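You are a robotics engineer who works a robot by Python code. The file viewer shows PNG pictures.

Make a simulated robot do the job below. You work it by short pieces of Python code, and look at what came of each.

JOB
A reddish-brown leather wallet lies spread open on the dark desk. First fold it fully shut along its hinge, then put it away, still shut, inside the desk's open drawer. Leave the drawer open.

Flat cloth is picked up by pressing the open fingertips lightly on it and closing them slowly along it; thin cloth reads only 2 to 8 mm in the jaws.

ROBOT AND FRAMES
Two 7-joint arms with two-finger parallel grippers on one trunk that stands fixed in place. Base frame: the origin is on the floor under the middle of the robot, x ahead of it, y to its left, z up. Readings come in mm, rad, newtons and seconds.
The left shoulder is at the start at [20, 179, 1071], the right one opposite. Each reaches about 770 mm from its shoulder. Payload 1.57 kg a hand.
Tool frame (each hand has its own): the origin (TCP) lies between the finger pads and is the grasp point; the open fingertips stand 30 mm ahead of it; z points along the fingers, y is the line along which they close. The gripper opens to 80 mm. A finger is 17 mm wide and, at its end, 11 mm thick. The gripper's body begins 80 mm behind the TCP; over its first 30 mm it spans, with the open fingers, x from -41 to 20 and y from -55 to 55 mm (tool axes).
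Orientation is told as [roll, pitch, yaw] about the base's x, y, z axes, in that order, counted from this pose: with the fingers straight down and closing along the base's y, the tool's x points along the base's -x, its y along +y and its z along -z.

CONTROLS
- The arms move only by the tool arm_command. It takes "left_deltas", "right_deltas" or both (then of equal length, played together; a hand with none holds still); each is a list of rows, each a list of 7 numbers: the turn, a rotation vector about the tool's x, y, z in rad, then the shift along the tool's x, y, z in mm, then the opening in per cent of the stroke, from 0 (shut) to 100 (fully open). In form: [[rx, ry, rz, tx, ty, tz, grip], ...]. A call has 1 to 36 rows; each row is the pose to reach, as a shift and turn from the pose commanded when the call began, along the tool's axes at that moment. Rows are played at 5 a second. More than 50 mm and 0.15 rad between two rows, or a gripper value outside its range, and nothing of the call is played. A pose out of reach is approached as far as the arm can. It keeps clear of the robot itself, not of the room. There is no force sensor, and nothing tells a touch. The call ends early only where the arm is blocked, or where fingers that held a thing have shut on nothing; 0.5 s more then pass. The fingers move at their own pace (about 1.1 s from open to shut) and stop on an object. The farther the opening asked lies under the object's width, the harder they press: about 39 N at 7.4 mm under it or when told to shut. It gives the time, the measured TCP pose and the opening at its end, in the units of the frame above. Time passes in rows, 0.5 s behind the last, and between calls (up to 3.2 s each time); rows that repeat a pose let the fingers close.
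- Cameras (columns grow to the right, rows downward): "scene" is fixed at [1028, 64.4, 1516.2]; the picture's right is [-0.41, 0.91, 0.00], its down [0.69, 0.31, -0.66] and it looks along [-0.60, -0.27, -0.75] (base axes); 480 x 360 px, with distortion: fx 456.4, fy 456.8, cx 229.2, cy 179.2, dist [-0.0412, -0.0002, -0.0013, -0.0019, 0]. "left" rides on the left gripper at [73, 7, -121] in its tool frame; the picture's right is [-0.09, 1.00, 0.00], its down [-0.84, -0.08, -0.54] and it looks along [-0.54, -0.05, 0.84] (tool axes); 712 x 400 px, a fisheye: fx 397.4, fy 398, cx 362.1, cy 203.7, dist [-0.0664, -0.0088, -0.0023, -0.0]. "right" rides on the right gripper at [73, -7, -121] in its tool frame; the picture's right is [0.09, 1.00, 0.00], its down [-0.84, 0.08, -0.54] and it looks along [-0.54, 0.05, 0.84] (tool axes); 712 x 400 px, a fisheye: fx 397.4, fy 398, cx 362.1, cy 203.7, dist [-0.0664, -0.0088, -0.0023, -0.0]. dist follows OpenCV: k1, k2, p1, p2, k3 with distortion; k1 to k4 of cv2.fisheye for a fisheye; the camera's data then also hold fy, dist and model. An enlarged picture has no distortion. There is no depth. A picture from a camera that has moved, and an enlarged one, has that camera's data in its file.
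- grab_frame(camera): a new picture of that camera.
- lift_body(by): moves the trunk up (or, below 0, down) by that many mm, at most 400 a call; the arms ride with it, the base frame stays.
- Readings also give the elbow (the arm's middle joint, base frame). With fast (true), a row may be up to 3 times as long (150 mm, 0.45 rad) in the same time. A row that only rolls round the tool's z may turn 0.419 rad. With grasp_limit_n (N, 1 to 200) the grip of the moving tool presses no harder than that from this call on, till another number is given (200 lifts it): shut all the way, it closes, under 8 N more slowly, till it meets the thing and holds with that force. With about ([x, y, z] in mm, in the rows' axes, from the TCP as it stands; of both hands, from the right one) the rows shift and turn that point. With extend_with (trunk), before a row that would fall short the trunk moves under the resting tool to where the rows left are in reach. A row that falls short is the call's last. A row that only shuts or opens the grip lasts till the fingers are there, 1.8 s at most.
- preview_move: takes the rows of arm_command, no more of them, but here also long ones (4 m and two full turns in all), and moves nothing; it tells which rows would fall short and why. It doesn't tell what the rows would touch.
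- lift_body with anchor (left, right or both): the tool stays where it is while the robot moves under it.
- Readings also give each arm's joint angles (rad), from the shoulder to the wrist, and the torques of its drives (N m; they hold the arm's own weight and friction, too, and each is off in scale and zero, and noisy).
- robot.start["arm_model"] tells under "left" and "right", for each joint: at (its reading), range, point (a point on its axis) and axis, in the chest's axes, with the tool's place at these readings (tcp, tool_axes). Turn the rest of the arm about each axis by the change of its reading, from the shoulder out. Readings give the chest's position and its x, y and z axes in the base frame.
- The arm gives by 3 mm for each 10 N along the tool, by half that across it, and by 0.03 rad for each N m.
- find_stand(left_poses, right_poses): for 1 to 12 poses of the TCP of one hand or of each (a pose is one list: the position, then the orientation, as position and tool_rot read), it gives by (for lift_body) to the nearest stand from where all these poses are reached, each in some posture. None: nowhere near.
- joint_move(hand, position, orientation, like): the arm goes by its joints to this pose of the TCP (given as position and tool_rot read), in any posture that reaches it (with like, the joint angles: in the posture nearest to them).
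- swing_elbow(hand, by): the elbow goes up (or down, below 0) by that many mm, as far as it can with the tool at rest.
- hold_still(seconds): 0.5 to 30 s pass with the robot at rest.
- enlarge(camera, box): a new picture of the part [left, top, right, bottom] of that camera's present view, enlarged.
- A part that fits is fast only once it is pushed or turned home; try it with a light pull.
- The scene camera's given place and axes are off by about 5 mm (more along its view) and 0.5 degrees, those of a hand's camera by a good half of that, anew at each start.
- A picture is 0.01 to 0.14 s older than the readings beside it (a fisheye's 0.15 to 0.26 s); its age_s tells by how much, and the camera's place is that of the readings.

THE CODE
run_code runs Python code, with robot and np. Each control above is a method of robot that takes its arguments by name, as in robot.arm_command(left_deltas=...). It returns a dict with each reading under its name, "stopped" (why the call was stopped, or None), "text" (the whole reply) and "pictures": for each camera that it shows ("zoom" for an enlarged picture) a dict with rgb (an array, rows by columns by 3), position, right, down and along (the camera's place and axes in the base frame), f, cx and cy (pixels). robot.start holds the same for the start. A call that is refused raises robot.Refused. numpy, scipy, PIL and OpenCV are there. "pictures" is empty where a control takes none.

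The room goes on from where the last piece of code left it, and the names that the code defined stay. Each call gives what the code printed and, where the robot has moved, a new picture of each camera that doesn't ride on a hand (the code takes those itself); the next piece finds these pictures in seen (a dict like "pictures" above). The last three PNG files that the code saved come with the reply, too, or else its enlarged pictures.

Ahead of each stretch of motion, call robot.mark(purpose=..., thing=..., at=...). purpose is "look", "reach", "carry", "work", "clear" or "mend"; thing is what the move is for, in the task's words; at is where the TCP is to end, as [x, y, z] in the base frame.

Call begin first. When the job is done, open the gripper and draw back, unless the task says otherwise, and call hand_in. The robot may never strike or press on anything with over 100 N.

Request:
begin()

```text
The code runs in /workdir/runs/start0.
clock: 0.0
left_position: [425.8, -12.2, 1155.7]
left_tool_rot: [0.001, 0.0, 0.0]
left_finger_gap: 80.2
left_joint angles: [2.19, 0.017, -1.546, 0.799, -1.119, 2.011, -2.248]
left_joint torques: [13.24, 1.95, 3.65, -1.2, 0.05, -0.1, 0.05]
left_elbow: [255.6, 155.3, 1237.9]
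right_position: [382.6, -350.7, 975.3]
right_tool_rot: [-0.002, 0.0, 0.0]
right_finger_gap: 79.9
right_joint angles: [1.47, 1.18, -1.04, 1.676, 1.576, -2.011, 0.485]
right_joint torques: [7.6, 1.74, 4.63, 0.16, -0.01, -0.05, -0.03]
right_elbow: [151.5, -438.0, 1071.6]
trunk travel left (down, up): [-124.0, 446.0]
chest position: [-0.1, 0.7, 1071.9]
chest axes: [[1.0, 0.0002, 0.0], [-0.0002, 1.0, 0.0], [0.0, 0.0, 1.0]]
at 0 s; pictures: scene
```

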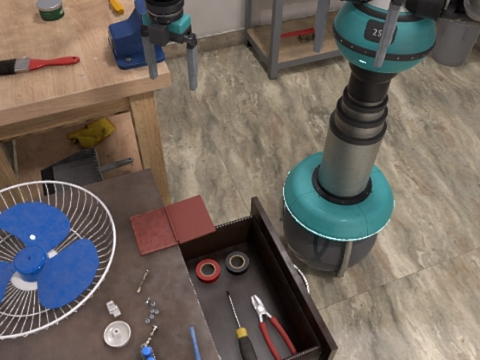

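```python
import numpy as np, cv2
from PIL import Image
s=robot.start
print({k:v for k,v in s.items() if k not in('pictures','text')})
for k,p in s['pictures'].items():
    print(k,{a:b for a,b in p.items() if a!='rgb'})
z=robot.enlarge(camera='scene',box=[110,170,250,275])
print({a:b for a,b in z['pictures']['zoom'].items() if a!='rgb'}, z['pictures']['zoom']['rgb'].shape)
Z0=z['pictures']['zoom']
Image.fromarray(Z0['rgb']).save('z0.png')
L0=robot.grab_frame(camera='left')['pictures']['left']
R0=robot.grab_frame(camera='right')['pictures']['right']
Image.fromarray(L0['rgb']).save('l0.png');Image.fromarray(R0['rgb']).save('r0.png')
print({a:b for a,b in L0.items() if a!='rgb'})
print({a:b for a,b in R0.items() if a!='rgb'})
```

```text
{'stopped': None, 'clock': 0.0, 'left_position': [425.8, -12.2, 1155.7], 'left_tool_rot': [0.001, 0.0, 0.0], 'left_finger_gap': 80.2, 'left_joint angles': [2.19, 0.017, -1.546, 0.799, -1.119, 2.011, -2.248], 'left_joint torques': [13.24, 1.95, 3.65, -1.2, 0.05, -0.1, 0.05], 'left_elbow': [255.6, 155.3, 1237.9], 'right_position': [382.6, -350.7, 975.3], 'right_tool_rot': [-0.002, 0.0, 0.0], 'right_finger_gap': 79.9, 'right_joint angles': [1.47, 1.18, -1.04, 1.676, 1.576, -2.011, 0.485], 'right_joint torques': [7.6, 1.74, 4.63, 0.16, -0.01, -0.05, -0.03], 'right_elbow': [151.5, -438.0, 1071.6], 'trunk travel left (down, up)': [-124.0, 446.0], 'chest position': [-0.1, 0.7, 1071.9], 'chest axes': [[1.0, 0.0002, 0.0], [-0.0002, 1.0, 0.0], [0.0, 0.0, 1.0]], 'arm_model': {'left': {'at': [2.19004, 0.01728, -1.54706, 0.79988, -1.11806, 2.00992, -2.24833], 'range': [[-1.15192, 2.96706], [-0.40143, 2.56563], [-2.56563, 2.56563], [0.03491, 2.51327], [-2.86234, 2.86234], [-2.00713, 2.00713], [-3.00197, 3.00197]], 'point': [[20.0, 113.2, 0.0], [20.0, 179.2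, 0.0], [91.1, 180.7, 50.7], [257.1, 156.0, 169.8], [322.5, 115.4, 217.6], [426.2, -13.5, 295.4], [426.2, -13.5, 240.4]], 'axis': [[0.0, -1.0, 0.0], [-0.5804, 0.0, 0.8143], [-0.8142, -0.0173, -0.5803], [0.5806, -0.0237, -0.8139], [-0.5675, 0.705, -0.4253], [0.779, 0.6271, 0.0], [-0.0001, 0.0001, 1.0]], 'slides': [False, False, False, False, False, False, False], 'tcp': [426.2, -13.5, 85.4], 'tool_axes': [[-1.0, -0.0003, -0.0001], [-0.0003, 1.0, -0.0001], [0.0001, -0.0001, -1.0]]}, 'right': {'at': [1.46904, 1.18002, -1.03969, 1.67517, 1.57621, -2.0101, 0.48503], 'range': [[-1.15192, 2.96706], [-0.40143, 2.56563], [-2.56563, 2.56563], [0.03491, 2.51327], [-2.86234, 2.86234], [-2.00713, 2.00713], [-3.00197, 3.00197]], 'point': [[20.0, -113.2, 0.0], [20.0, -179.2, 0.0], [53.1, -260.0, -3.4], [154.2, -439.2, 0.7], [236.3, -427.9, 37.4], [382.6, -350.5, 115.0], [382.6, -350.6, 60.0]], 'axis': [[0.0, -1.0, 0.0], [-0.1016, 0.0, -0.9948], [0.3789, -0.9246, -0.0387], [-0.3783, -0.1929, 0.9053], [0.8005, 0.423, 0.4246], [0.4669, -0.8843, 0.0007], [-0.0003, -0.0009, -1.0]], 'slides': [False, False, False, False, False, False, False], 'tcp': [382.5, -350.7, -95.0], 'tool_axes': [[-1.0, -0.0009, 0.0003], [-0.0009, 1.0, -0.0009], [-0.0003, -0.0009, -1.0]]}}}
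scene {'position': array([1028. ,   64.4, 1516.2]), 'right': array([-0.4124,  0.911 ,  0.    ]), 'down': array([ 0.6872,  0.3111, -0.6564]), 'along': array([-0.598 , -0.2707, -0.7544]), 'f': 456.4, 'cx': 229.2, 'cy': 179.2, 'fy': 456.8, 'dist': array([-0.0412, -0.0002, -0.0013, -0.0019,  0.    ]), 'model': 'radial', 'age_s': 0.098}
right {'position': array([ 308. , -357.4, 1096.8]), 'right': array([-9.450e-02,  9.956e-01,  2.000e-04]), 'down': array([0.8364, 0.0794, 0.5424]), 'along': array([ 0.5399,  0.0514, -0.8402]), 'f': 397.4, 'cx': 362.1, 'cy': 203.7, 'fy': 398.0, 'dist': array([-0.0664, -0.0088, -0.0023, -0.    ]), 'model': 'fisheye', 'age_s': 0.219}
left {'position': array([ 353.1,   -7.2, 1277.7]), 'right': array([9.200e-02, 9.958e-01, 3.000e-04]), 'down': array([ 0.8369, -0.0775,  0.5418]), 'along': array([ 0.5395, -0.0497, -0.8405]), 'f': 397.4, 'cx': 362.1, 'cy': 203.7, 'fy': 398.0, 'dist': array([-0.0664, -0.0088, -0.0023, -0.    ]), 'model': 'fisheye', 'age_s': 0.174}
{'position': array([1028. ,   64.4, 1516.2]), 'right': array([-0.4124,  0.911 ,  0.    ]), 'down': array([ 0.6872,  0.3111, -0.6564]), 'along': array([-0.598 , -0.2707, -0.7544]), 'f': 1551.6, 'cx': 407.6, 'cy': 31.2, 'age_s': 0.098} (358, 480, 3)
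{'position': array([ 353.1,   -7.2, 1277.7]), 'right': array([9.200e-02, 9.958e-01, 3.000e-04]), 'down': array([ 0.8369, -0.0775,  0.5418]), 'along': array([ 0.5395, -0.0497, -0.8405]), 'f': 397.4, 'cx': 362.1, 'cy': 203.7, 'fy': 398.0, 'dist': array([-0.0664, -0.0088, -0.0023, -0.    ]), 'model': 'fisheye', 'age_s': 0.174}
{'position': array([ 308. , -357.4, 1096.8]), 'right': array([-9.450e-02,  9.956e-01,  2.000e-04]), 'down': array([0.8364, 0.0794, 0.5424]), 'along': array([ 0.5399,  0.0514, -0.8402]), 'f': 397.4, 'cx': 362.1, 'cy': 203.7, 'fy': 398.0, 'dist': array([-0.0664, -0.0088, -0.0023, -0.    ]), 'model': 'fisheye', 'age_s': 0.219}
at 0 s; pictures: z0.png, l0.png, r0.png
```

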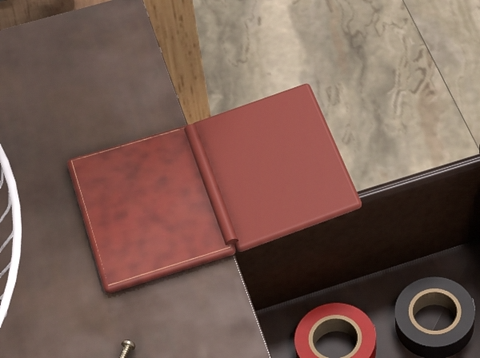

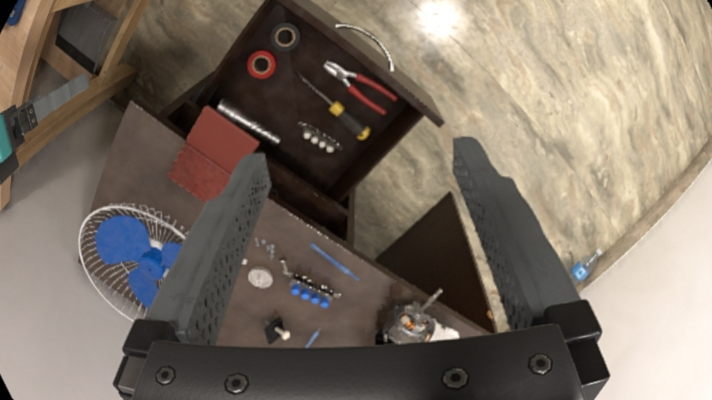

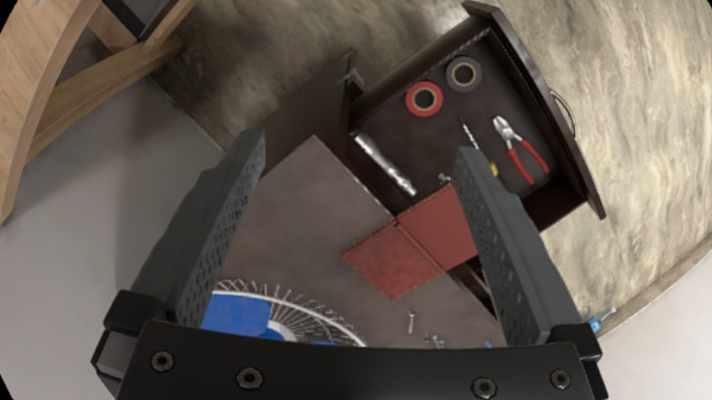

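```python
ZS=robot.enlarge(camera='scene',box=[122,188,222,263])['pictures']['zoom']
ZL=robot.enlarge(camera='left',box=[150,90,290,220])['pictures']['zoom']
ZR=robot.enlarge(camera='right',box=[320,165,500,315])['pictures']['zoom']
for n,p in (('zs',ZS),('zl',ZL),('zr',ZR)):
    im=Image.fromarray(p['rgb']); print(n,im.size,{a:b for a,b in p.items() if a!='rgb'})
    im.resize((im.width*2,im.height*2),Image.LANCZOS).save(n+'.png')
```

```text
zs (480, 358) {'position': array([1028. ,   64.4, 1516.2]), 'right': array([-0.4124,  0.911 ,  0.    ]), 'down': array([ 0.6872,  0.3111, -0.6564]), 'along': array([-0.598 , -0.2707, -0.7544]), 'f': 2171.8, 'cx': 512.9, 'cy': -41.8, 'age_s': 0.098}
zl (712, 712) {'position': array([ 353.1,   -7.2, 1277.7]), 'right': array([9.200e-02, 9.958e-01, 3.000e-04]), 'down': array([ 0.8369, -0.0775,  0.5418]), 'along': array([ 0.5395, -0.0497, -0.8405]), 'f': 1588.9, 'cx': 1004.3, 'cy': 588.0, 'age_s': 0.174}
zr (712, 712) {'position': array([ 308. , -357.4, 1096.8]), 'right': array([-9.450e-02,  9.956e-01,  2.000e-04]), 'down': array([0.8364, 0.0794, 0.5424]), 'along': array([ 0.5399,  0.0514, -0.8402]), 'f': 1459.4, 'cx': 160.3, 'cy': 208.5, 'age_s': 0.219}
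at 0 s; pictures: zs.png, zl.png, zr.png
```

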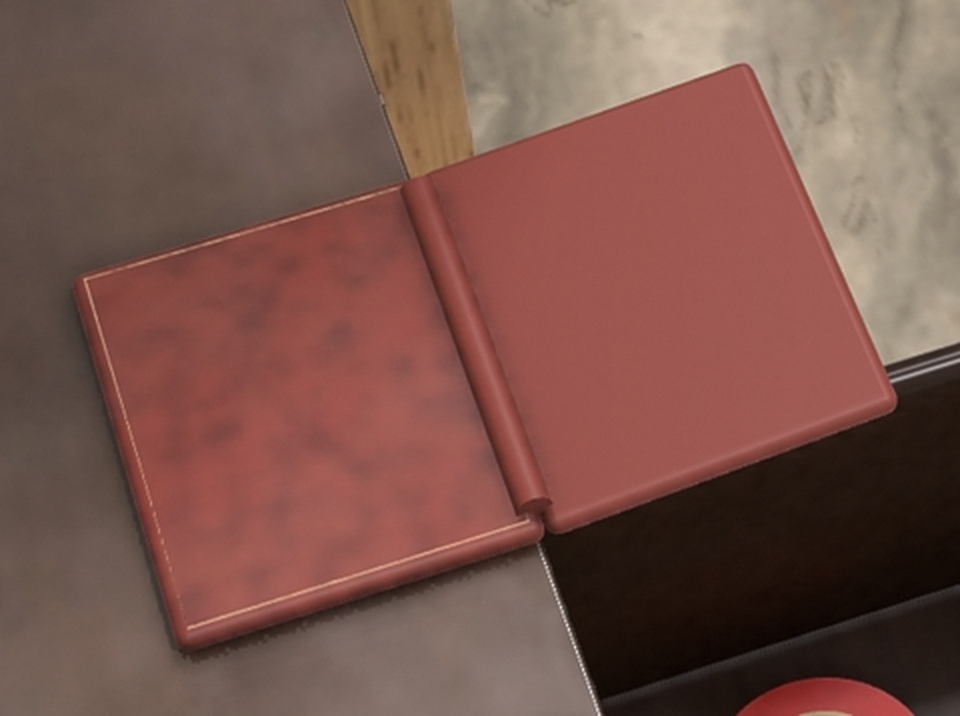

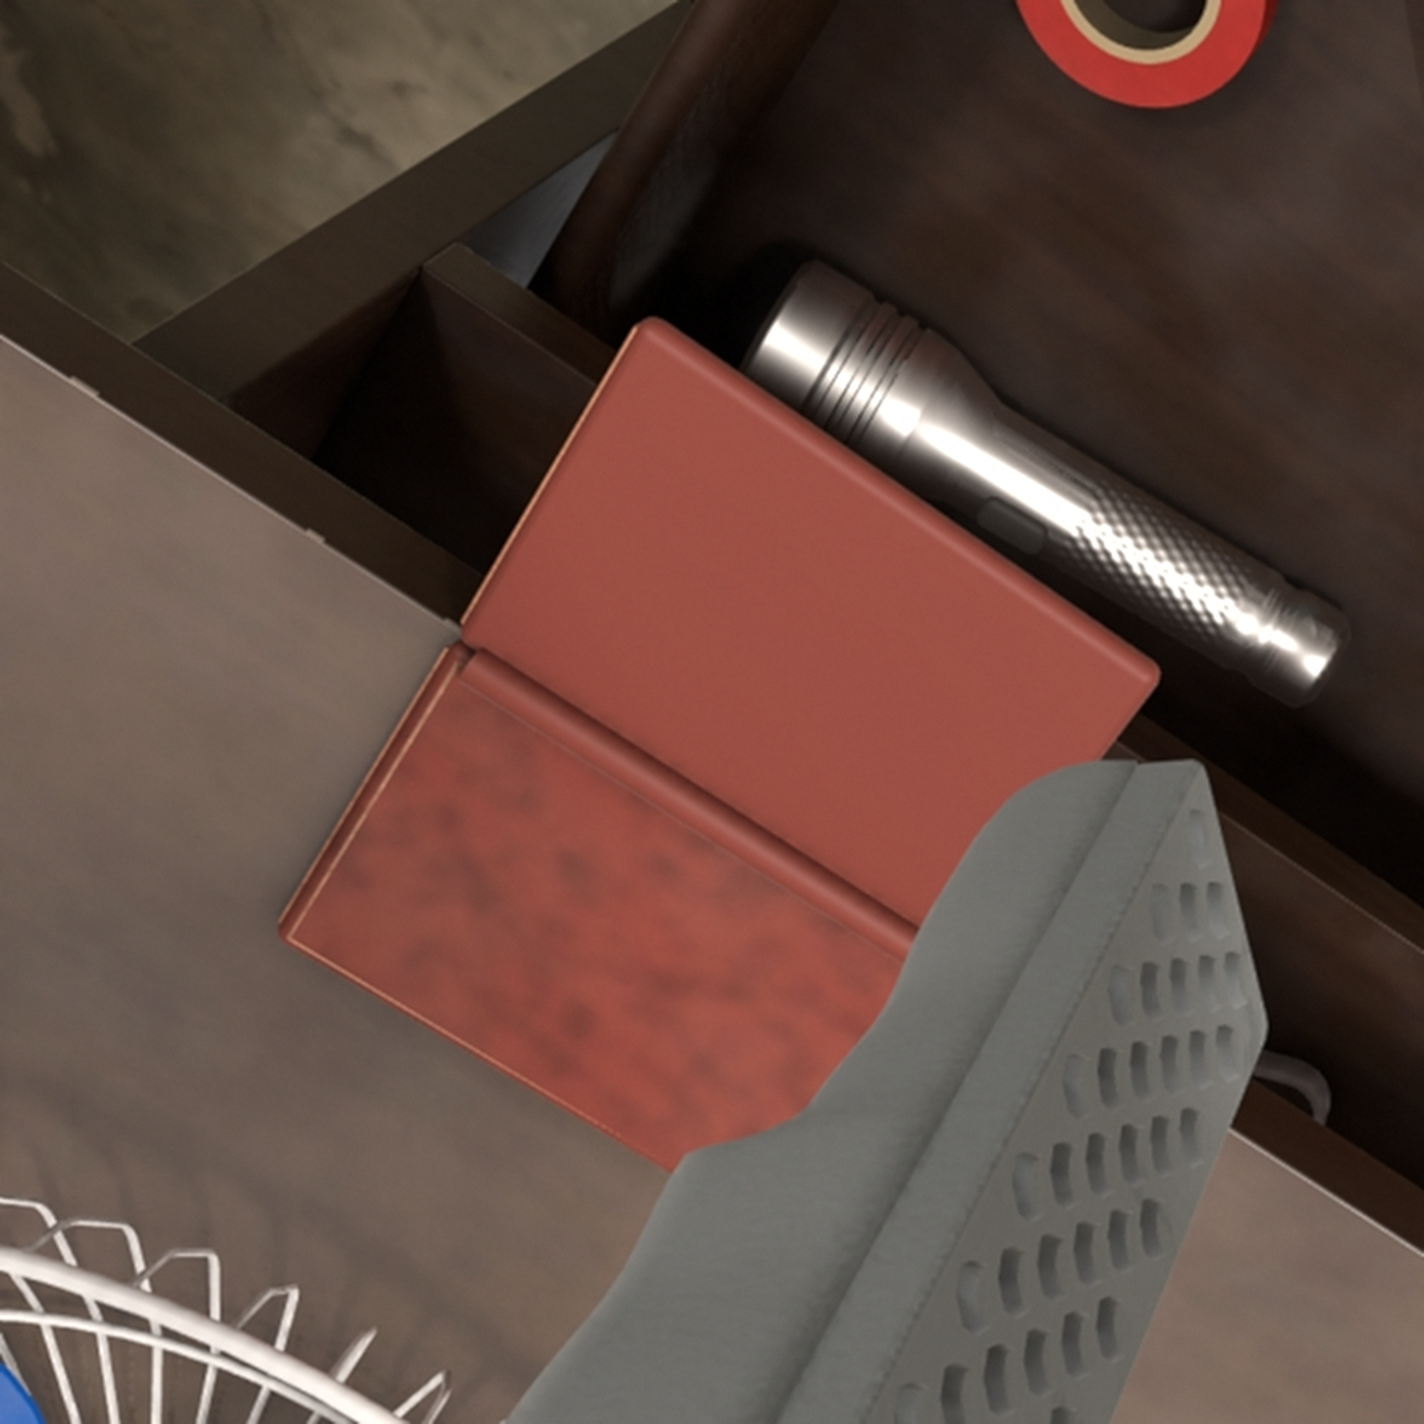

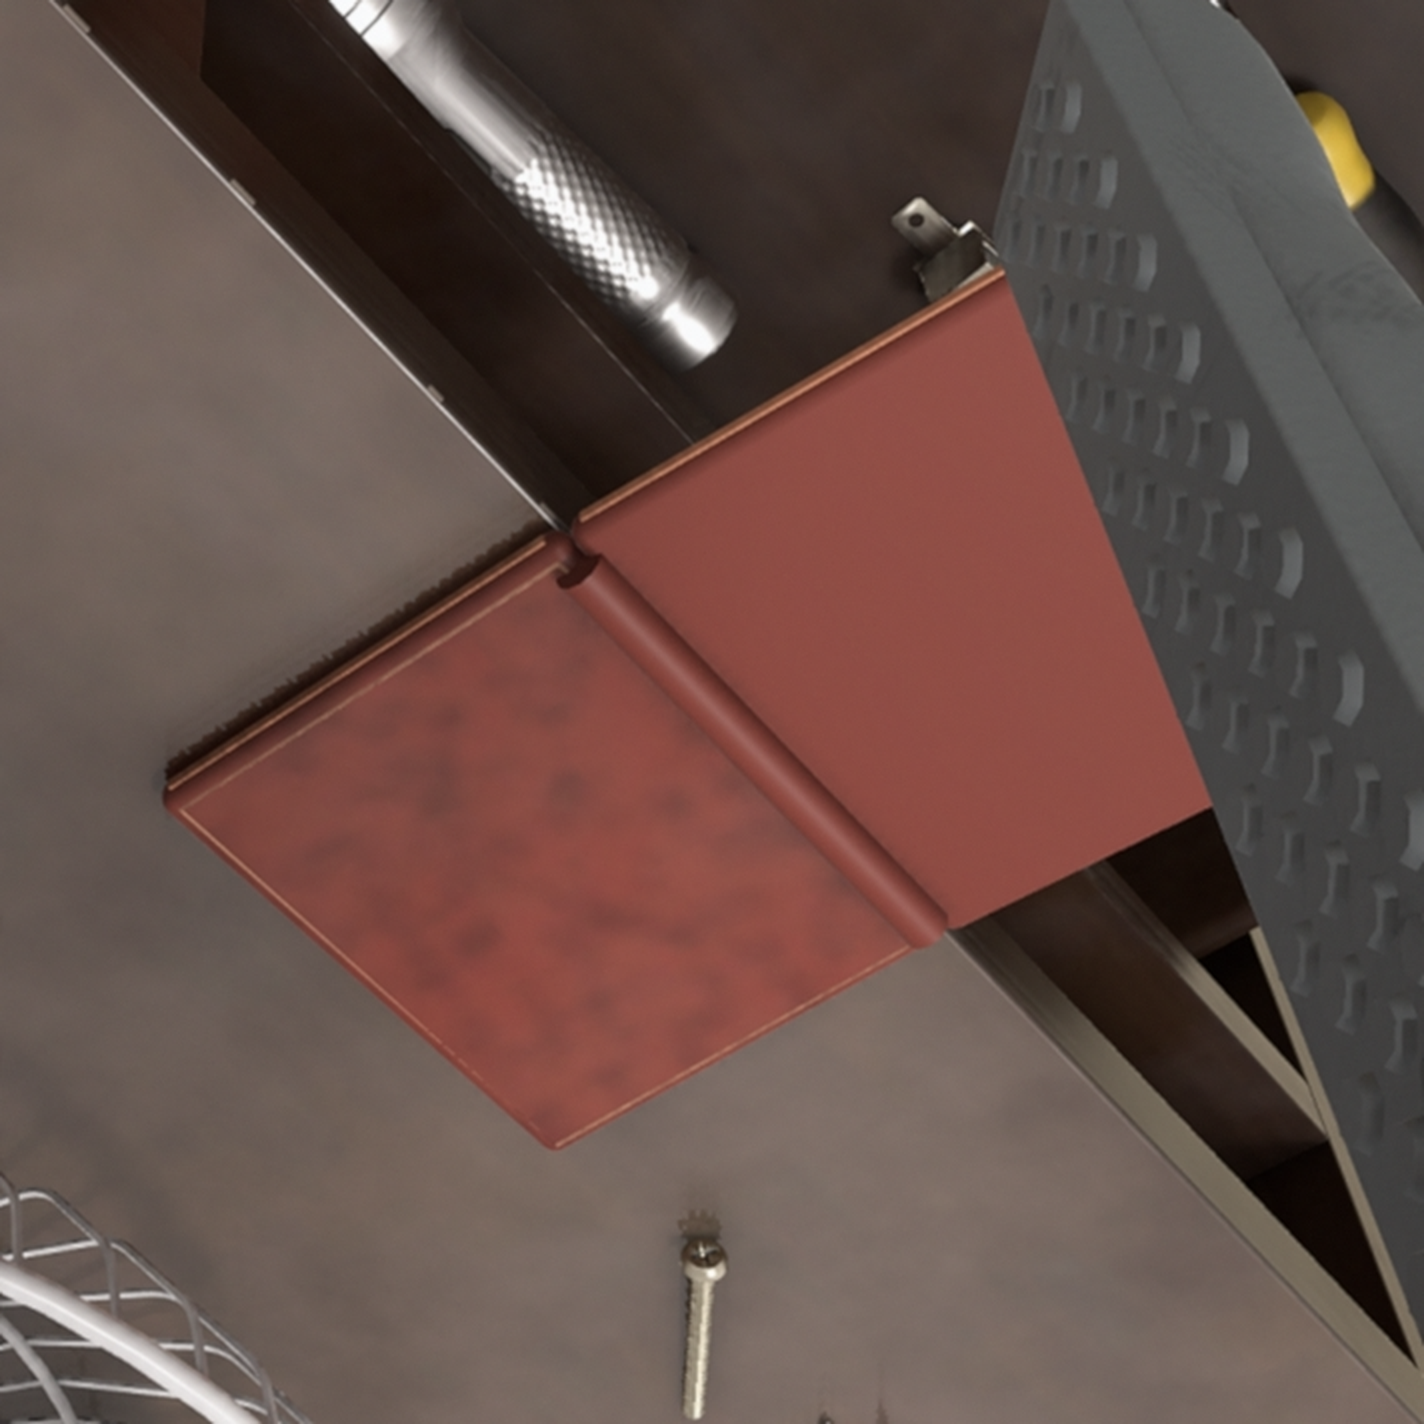

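```python
def ray(p,u,v,sc=1):
    u=(u+0.5)/sc-0.5; v=(v+0.5)/sc-0.5
    f=p['f']; fy=p.get('fy',f)
    if 'dist' in p and p.get('model'):
        K=np.array([[f,0,p['cx']],[0,fy,p['cy']],[0,0,1.]])
        pt=np.array([[[u,v]]],float)
        if p['model']=='fisheye': x,y=cv2.fisheye.undistortPoints(pt,K,np.array(p['dist'],float))[0,0]
        else: x,y=cv2.undistortPoints(pt,K,np.array(p['dist'],float))[0,0]
    else: x=(u-p['cx'])/f; y=(v-p['cy'])/fy
    d=x*np.array(p['right'])+y*np.array(p['down'])+np.array(p['along'])
    return np.array(p['position'],float), d/np.linalg.norm(d)
def tri(*rs):
    A=np.zeros((3,3));b=np.zeros(3)
    for o,d in rs:
        M=np.eye(3)-np.outer(d,d);A+=M;b+=M@o
    X=np.linalg.solve(A,b)
    return X.round(1),[round(float(np.linalg.norm(np.cross(X-o,d))),1) for o,d in rs]
def onz(r,z):
    o,d=r; return (o+d*(z-o[2])/d[2]).round(1)
def proj(p,X,sc=1):
    X=np.atleast_2d(X)-np.array(p['position'])
    c=np.stack([X@np.array(p[k]) for k in('right','down','along')],1)
    f=p['f']; fy=p.get('fy',f)
    K=np.array([[f,0,p['cx']],[0,fy,p['cy']],[0,0,1.]])
    if p.get('model')=='fisheye': uv=cv2.fisheye.projectPoints(c[None].astype(float),np.zeros(3),np.zeros(3),K,np.array(p['dist'],float))[0][0]
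    elif p.get('model'): uv=cv2.projectPoints(c.astype(float),np.zeros(3),np.zeros(3),K,np.array(p['dist'],float))[0][:,0]
    else: uv=np.stack([c[:,0]/c[:,2]*f+p['cx'],c[:,1]/c[:,2]*fy+p['cy']],1)
    return (uv+0.5)*sc-0.5
print('A',tri(ray(ZS,86,280,2),ray(ZL,292,938,2),ray(ZR,181,810,2)))
print('A LR',tri(ray(ZL,292,938,2),ray(ZR,181,810,2)))
print('B',tri(ray(ZS,189,628,2),ray(ZR,557,1145,2)))
print('C',tri(ray(ZS,416,186,2),ray(ZL,472,666,2),ray(ZR,578,572,2)))
print('D',tri(ray(ZS,537,507,2),ray(ZR,930,930,2)))
print('E',tri(ray(ZS,745,66,2),ray(ZL,648,320,2)))
print('F',tri(ray(ZS,895,400,2),ray(ZL,1160,672,2)))
S0=s['pictures']['scene']
print('deskcorner',tri(ray(S0,151,169),ray(L0,131,101),ray(R0,314,135)))
print('redtape',tri(ray(S0,208,269),ray(L0,261,64),ray(R0,424,99)))
print('blacktape',tri(ray(S0,237,261),ray(L0,285,37),ray(R0,463,74)))
```

```text
A (array([ 603.8, -351.4,  754.7]), [0.4, 2.4, 2.2])
A LR (array([ 605. , -351.8,  753.1]), [2.3, 2.3])
B (array([ 668.7, -284.4,  754. ]), [0.9, 0.9])
C (array([ 552.9, -297.8,  756.3]), [0.5, 2.7, 2.8])
D (array([ 614.3, -233.2,  755.4]), [1.1, 1.1])
E (array([ 496.5, -245.1,  762.3]), [0.1, 0.1])
F (array([ 565. , -175.4,  763.8]), [0.1, 0.1])
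deskcorner (array([ 462.7, -389.1,  744.8]), [1.3, 3.0, 2.3])
redtape (array([ 501. , -235.4,  464.9]), [0.6, 4.1, 3.6])
blacktape (array([ 448.5, -175.7,  465.1]), [0.9, 5.6, 4.9])
at 0 s; pictures: none, as the robot has not moved
```

```python
DS=robot.enlarge(camera='scene',box=[150,185,360,360])['pictures']['zoom']
DL=robot.enlarge(camera='left',box=[170,0,460,250])['pictures']['zoom']
DR=robot.enlarge(camera='right',box=[320,0,630,280])['pictures']['zoom']
for n,p in (('ds',DS),('dl',DL),('dr',DR)):
    im=Image.fromarray(p['rgb']); print(n,im.size,{a:b for a,b in p.items() if a!='rgb'})
    a=np.array(im.resize((im.width*2,im.height*2),Image.LANCZOS))/255.
    Image.fromarray((a**0.6*255).astype(np.uint8)).save(n+'.png')
```

```text
ds (480, 358) {'position': array([1028. ,   64.4, 1516.2]), 'right': array([-0.4124,  0.911 ,  0.    ]), 'down': array([ 0.6872,  0.3111, -0.6564]), 'along': array([-0.598 , -0.2707, -0.7544]), 'f': 923.2, 'cx': 186.3, 'cy': -11.9, 'age_s': 0.098}
dl (712, 712) {'position': array([ 353.1,   -7.2, 1277.7]), 'right': array([9.200e-02, 9.958e-01, 3.000e-04]), 'down': array([ 0.8369, -0.0775,  0.5418]), 'along': array([ 0.5395, -0.0497, -0.8405]), 'f': 789.4, 'cx': 486.8, 'cy': 562.5, 'age_s': 0.174}
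dr (712, 712) {'position': array([ 308. , -357.4, 1096.8]), 'right': array([-9.450e-02,  9.956e-01,  2.000e-04]), 'down': array([0.8364, 0.0794, 0.5424]), 'along': array([ 0.5399,  0.0514, -0.8402]), 'f': 632.1, 'cx': 75.6, 'cy': 520.2, 'age_s': 0.219}
at 0 s; pictures: ds.png, dl.png, dr.png
```

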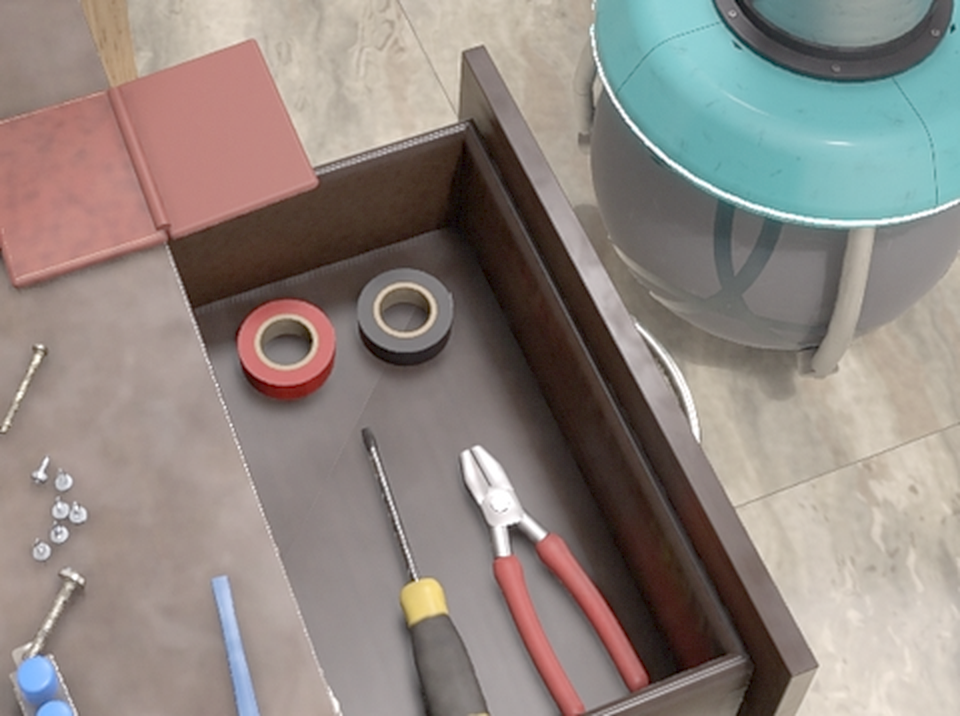

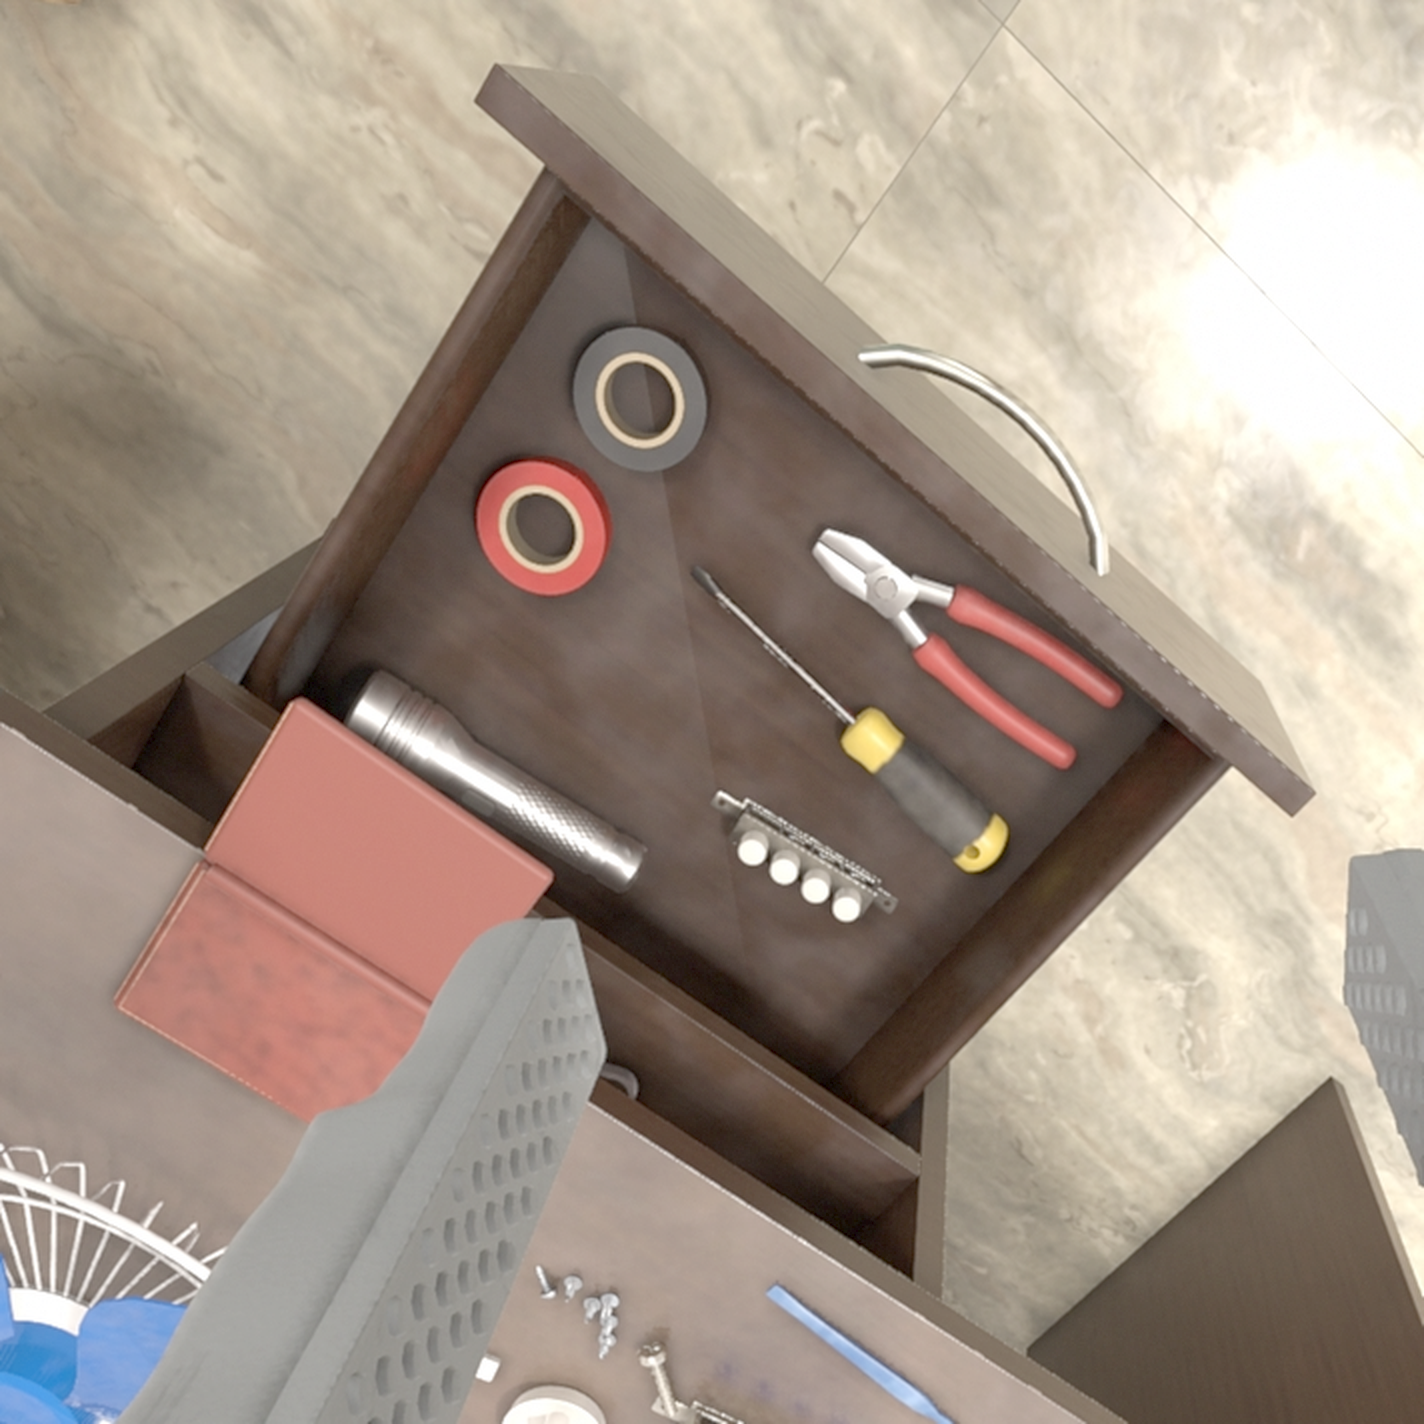

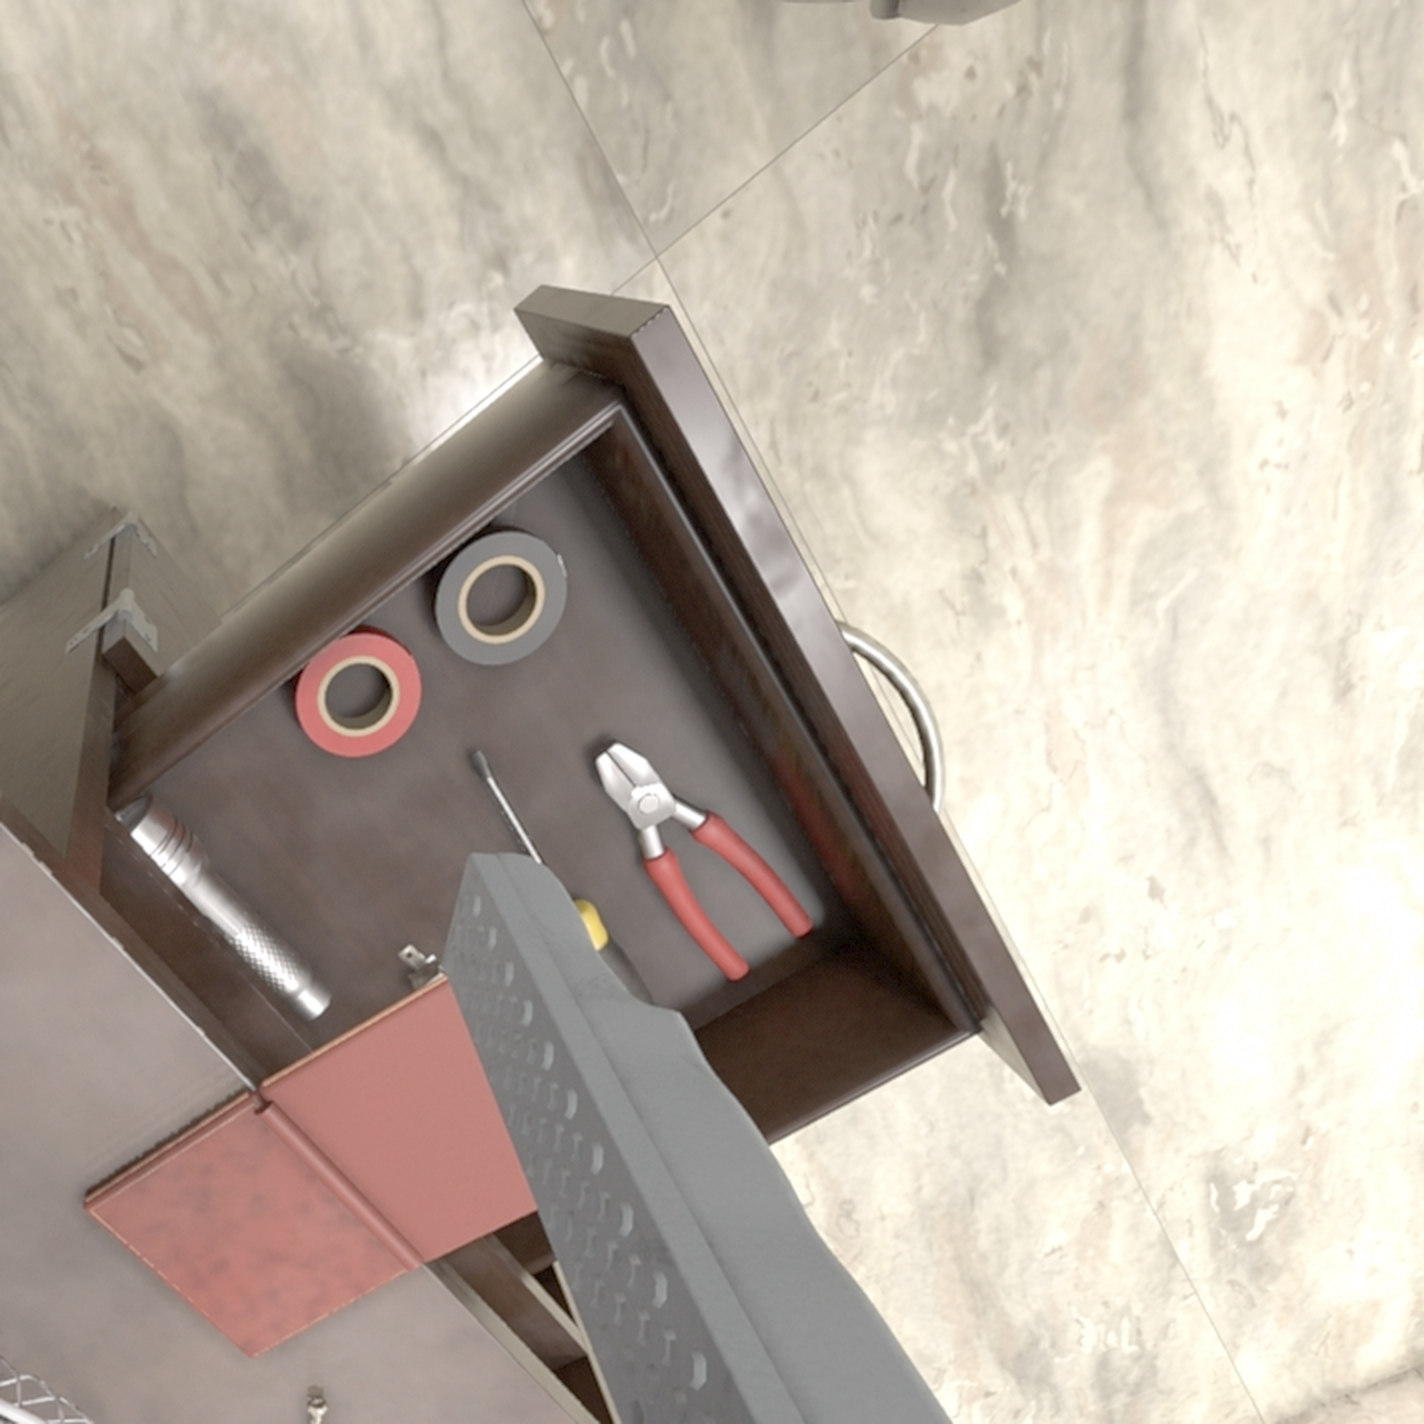

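```python
from scipy.spatial.transform import Rotation as Rot
from scipy.optimize import least_squares
obs={
'A':[('S',ZS,86,280),('L',ZL,292,938),('R',ZR,181,810)],
'B':[('S',ZS,189,628),('R',ZR,557,1145)],
'f1':[('S',DS,463,50),('L',DL,475,100),('R',DR,633,339)],
'f2':[('S',DS,484,46),('L',DL,497,65),('R',DR,668,306)],
'f3':[('S',DS,795,675),('L',DL,1293,815),('R',DR,1051,1104)],
'f4':[('S',DS,818,665),('L',DL,1314,792),('R',DR,1080,1089)],
'red':[('S',DS,287,340),('L',DL,541,529),('R',DR,358,696)],
'blk':[('S',DS,405,309),('L',DL,640,399),('R',DR,501,599)],
'plier':[('S',DS,502,504),('L',DL,886,586),('R',DR,649,803)],
'sdtip':[('S',DS,366,430),('L',DL,697,569),('R',DR,476,753)],
'swhole':[('L',DL,722,802),('R',ZR,916,219)],
}
def corr(p,x):
    R=Rot.from_rotvec(x[3:]).as_matrix(); q=dict(p)
    q['position']=np.array(p['position'])+x[:3]
    for k in('right','down','along'): q[k]=R@np.array(p[k])
    return q
names=list(obs)
X0=np.array([tri(*[ray(p,u,v,2) for c,p,u,v in obs[n]])[0] for n in names])
ci={'S':0,'L':1,'R':2}
def res(x):
    c=x[:18].reshape(3,6); X=x[18:].reshape(-1,3); r=[]
    for i,n in enumerate(names):
        for cn,p,u,v in obs[n]:
            r+=list((proj(corr(p,c[ci[cn]]),X[i],2)[0]-[u,v])/1.5)
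    r+=list(c[0,:3]/4)+list(c[0,3:]/0.006)
    for j in(1,2): r+=list(c[j,:3]/2)+list(c[j,3:]/0.004)
    return np.array(r)
sol=least_squares(res,np.r_[np.zeros(18),X0.ravel()],x_scale='jac')
CC=sol.x[:18].reshape(3,6);print(CC.round(4),np.abs(sol.fun).max())
for n,X in zip(names,sol.x[18:].reshape(-1,3)): print(n,X.round(1))
cS=lambda p:corr(p,CC[0]);cL=lambda p:corr(p,CC[1]);cR=lambda p:corr(p,CC[2])
print('C',tri(ray(cS(ZS),416,186,2),ray(cL(ZL),472,666,2),ray(cR(ZR),578,572,2)))
print('D',tri(ray(cS(ZS),537,507,2),ray(cR(ZR),930,930,2)))
print('E',tri(ray(cS(ZS),745,66,2),ray(cL(ZL),648,320,2)))
print('F',tri(ray(cS(ZS),895,400,2),ray(cL(ZL),1160,672,2)))
print('deskcorner',tri(ray(cS(S0),151,169),ray(cL(L0),131,101),ray(cR(R0),314,135)))
print('drawer top corner',tri(ray(cS(DS),468,126,2),ray(cR(DR),621,406,2)),tri(ray(cS(DS),743,657,2),ray(cR(DR),975,1030,2)))
print('drawer floor corner',tri(ray(cS(DS),456,226,2),ray(cR(DR),581,455,2)))
for z in (742,745,748):
  print(z,[onz(ray(cS(ZS),*q,2),z) for q in[(346,2),(408,176),(540,545),(600,714)]],[onz(ray(cL(ZL),*q,2),z) for q in[(0,336),(440,620),(1420,1250)]],[onz(ray(cR(ZR),*q,2),z) for q in[(55,4),(560,525),(950,935),(1420,1415)]])
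```

```text
[[-2.1540e-01 -1.9777e+00 -8.8450e-01 -9.0000e-04  5.0000e-04 -3.2000e-03]
 [-1.8804e+00  3.8110e-01  1.5404e+00 -1.8000e-03  5.0000e-03  2.8000e-03]
 [ 1.9343e+00  1.1330e-01 -1.3193e+00 -2.0000e-04 -4.1000e-03 -2.8000e-03]] 1.2383955785640908
A [ 602.6 -351.8  756.4]
B [ 668.8 -285.2  756.9]
f1 [ 329.6 -188.3  595.6]
f2 [ 319.3 -178.2  592.9]
f3 [630.9 113.1 595. ]
f4 [621.  122.5 595. ]
red [ 501.1 -235.5  468.7]
blk [ 448.2 -175.4  467.5]
plier [545.3 -69.9 462.2]
sdtip [ 530.2 -165.7  453.6]
swhole [ 654.8 -174.9  450.7]
C (array([ 551.9, -298.4,  757.8]), [0.1, 0.1, 0.2])
D (array([ 614.9, -234.2,  758.1]), [0.1, 0.1])
E (array([ 493.7, -246.8,  760.1]), [0.1, 0.1])
F (array([ 562.5, -176.9,  761.2]), [0.3, 0.3])
deskcorner (array([ 461.9, -388.9,  747.4]), [1.5, 0.9, 0.6])
drawer top corner (array([ 354.4, -172.5,  553.7]), [0.8, 0.8]) (array([615.3,  88.8, 555.8]), [0.6, 0.6])
drawer floor corner (array([ 382.6, -163.3,  483.9]), [4.1, 4.1])
742 [array([ 501.7, -347.5,  742. ]), array([ 540.3, -309.1,  742. ]), array([ 614.3, -235.5,  742. ]), array([ 645. , -205.1,  742. ])] [array([ 491.5, -367. ,  742. ]), array([ 548.8, -310.1,  742. ]), array([ 699.6, -159.5,  742. ])] [array([ 477.4, -377.4,  742. ]), array([ 554.8, -299.3,  742. ]), array([ 630.2, -224.7,  742. ]), array([ 740.7, -112.6,  742. ])]
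745 [array([ 503.7, -345.9,  745. ]), array([ 542.2, -307.7,  745. ]), array([ 615.9, -234.4,  745. ]), array([ 646.5, -204. ,  745. ])] [array([ 490.7, -365. ,  745. ]), array([ 547.7, -308.4,  745. ]), array([ 697.6, -158.7,  745. ])] [array([ 476. , -377.2,  745. ]), array([ 552.8, -299.8,  745. ]), array([ 627.5, -225.9,  745. ]), array([ 737. , -114.7,  745. ])]
748 [array([ 505.7, -344.3,  748. ]), array([ 544.1, -306.2,  748. ]), array([ 617.5, -233.2,  748. ]), array([ 648., -203.,  748.])] [array([ 489.9, -363. ,  748. ]), array([ 546.6, -306.7,  748. ]), array([ 695.7, -157.8,  748. ])] [array([ 474.5, -377. ,  748. ]), array([ 550.7, -300.3,  748. ]), array([ 624.8, -227. ,  748. ]), array([ 733.4, -116.8,  748. ])]
at 0 s; pictures: none, as the robot has not moved
```

```python
O=np.array([583.4,-266.3,0.]); U=np.array([1,1,0])/2**.5; N=np.array([-1,1,0])/2**.5; Zv=np.array([0,0,1.])
def W(u,n,z): return O+u*U+n*N+z*Zv
def D(X): X=np.array(X)-O; return np.array([X@U,X@N,X[2]]).round(1)
def ortho(p,z,ur,nr,k=3,gam=0.6,step=20):
    us=np.arange(ur[0],ur[1],1/k); ns=np.arange(nr[1],nr[0],-1/k)
    uu,nn=np.meshgrid(us,ns)
    X=O+uu.reshape(-1,1)*U+nn.reshape(-1,1)*N+z*Zv
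    uv=proj(p,X).reshape(uu.shape+(2,)).astype(np.float32)
    im=cv2.remap(p['rgb'],uv[...,0],uv[...,1],cv2.INTER_CUBIC)
    im=((im/255.)**gam*255).astype(np.uint8); ov=im.copy()
    for u in range(int(np.ceil(ur[0]/step))*step,ur[1],step):
        x=int((u-ur[0])*k); cv2.line(ov,(x,0),(x,im.shape[0]),(0,255,255),1); cv2.putText(im,str(u),(x+2,12),0,0.4,(255,255,0),1);cv2.putText(ov,str(u),(x+2,12),0,0.4,(255,255,0),1)
    for n in range(int(np.ceil(nr[0]/step))*step,nr[1],step):
        y=int((nr[1]-n)*k); cv2.line(ov,(0,y),(im.shape[1],y),(0,255,255),1); cv2.putText(im,str(n),(2,y-2),0,0.4,(255,255,0),1);cv2.putText(ov,str(n),(2,y-2),0,0.4,(255,255,0),1)
    return cv2.addWeighted(im,0.75,ov,0.25,0)
Image.fromarray(ortho(cL(DL),460,(-130,300),(-100,270))).save('o1.png')
G=robot.enlarge(camera='scene',box=[110,0,230,100])['pictures']['zoom']
Image.fromarray(G['rgb']).resize((G['rgb'].shape[1]*2,G['rgb'].shape[0]*2),Image.LANCZOS).save('g.png')
FS=robot.enlarge(camera='scene',box=[0,160,240,340])['pictures']['zoom']
Image.fromarray(FS['rgb']).resize((FS['rgb'].shape[1]*2,FS['rgb'].shape[0]*2),Image.LANCZOS).save('fs.png')
```

```text
at 0 s; pictures: o1.png, g.png, fs.png
```

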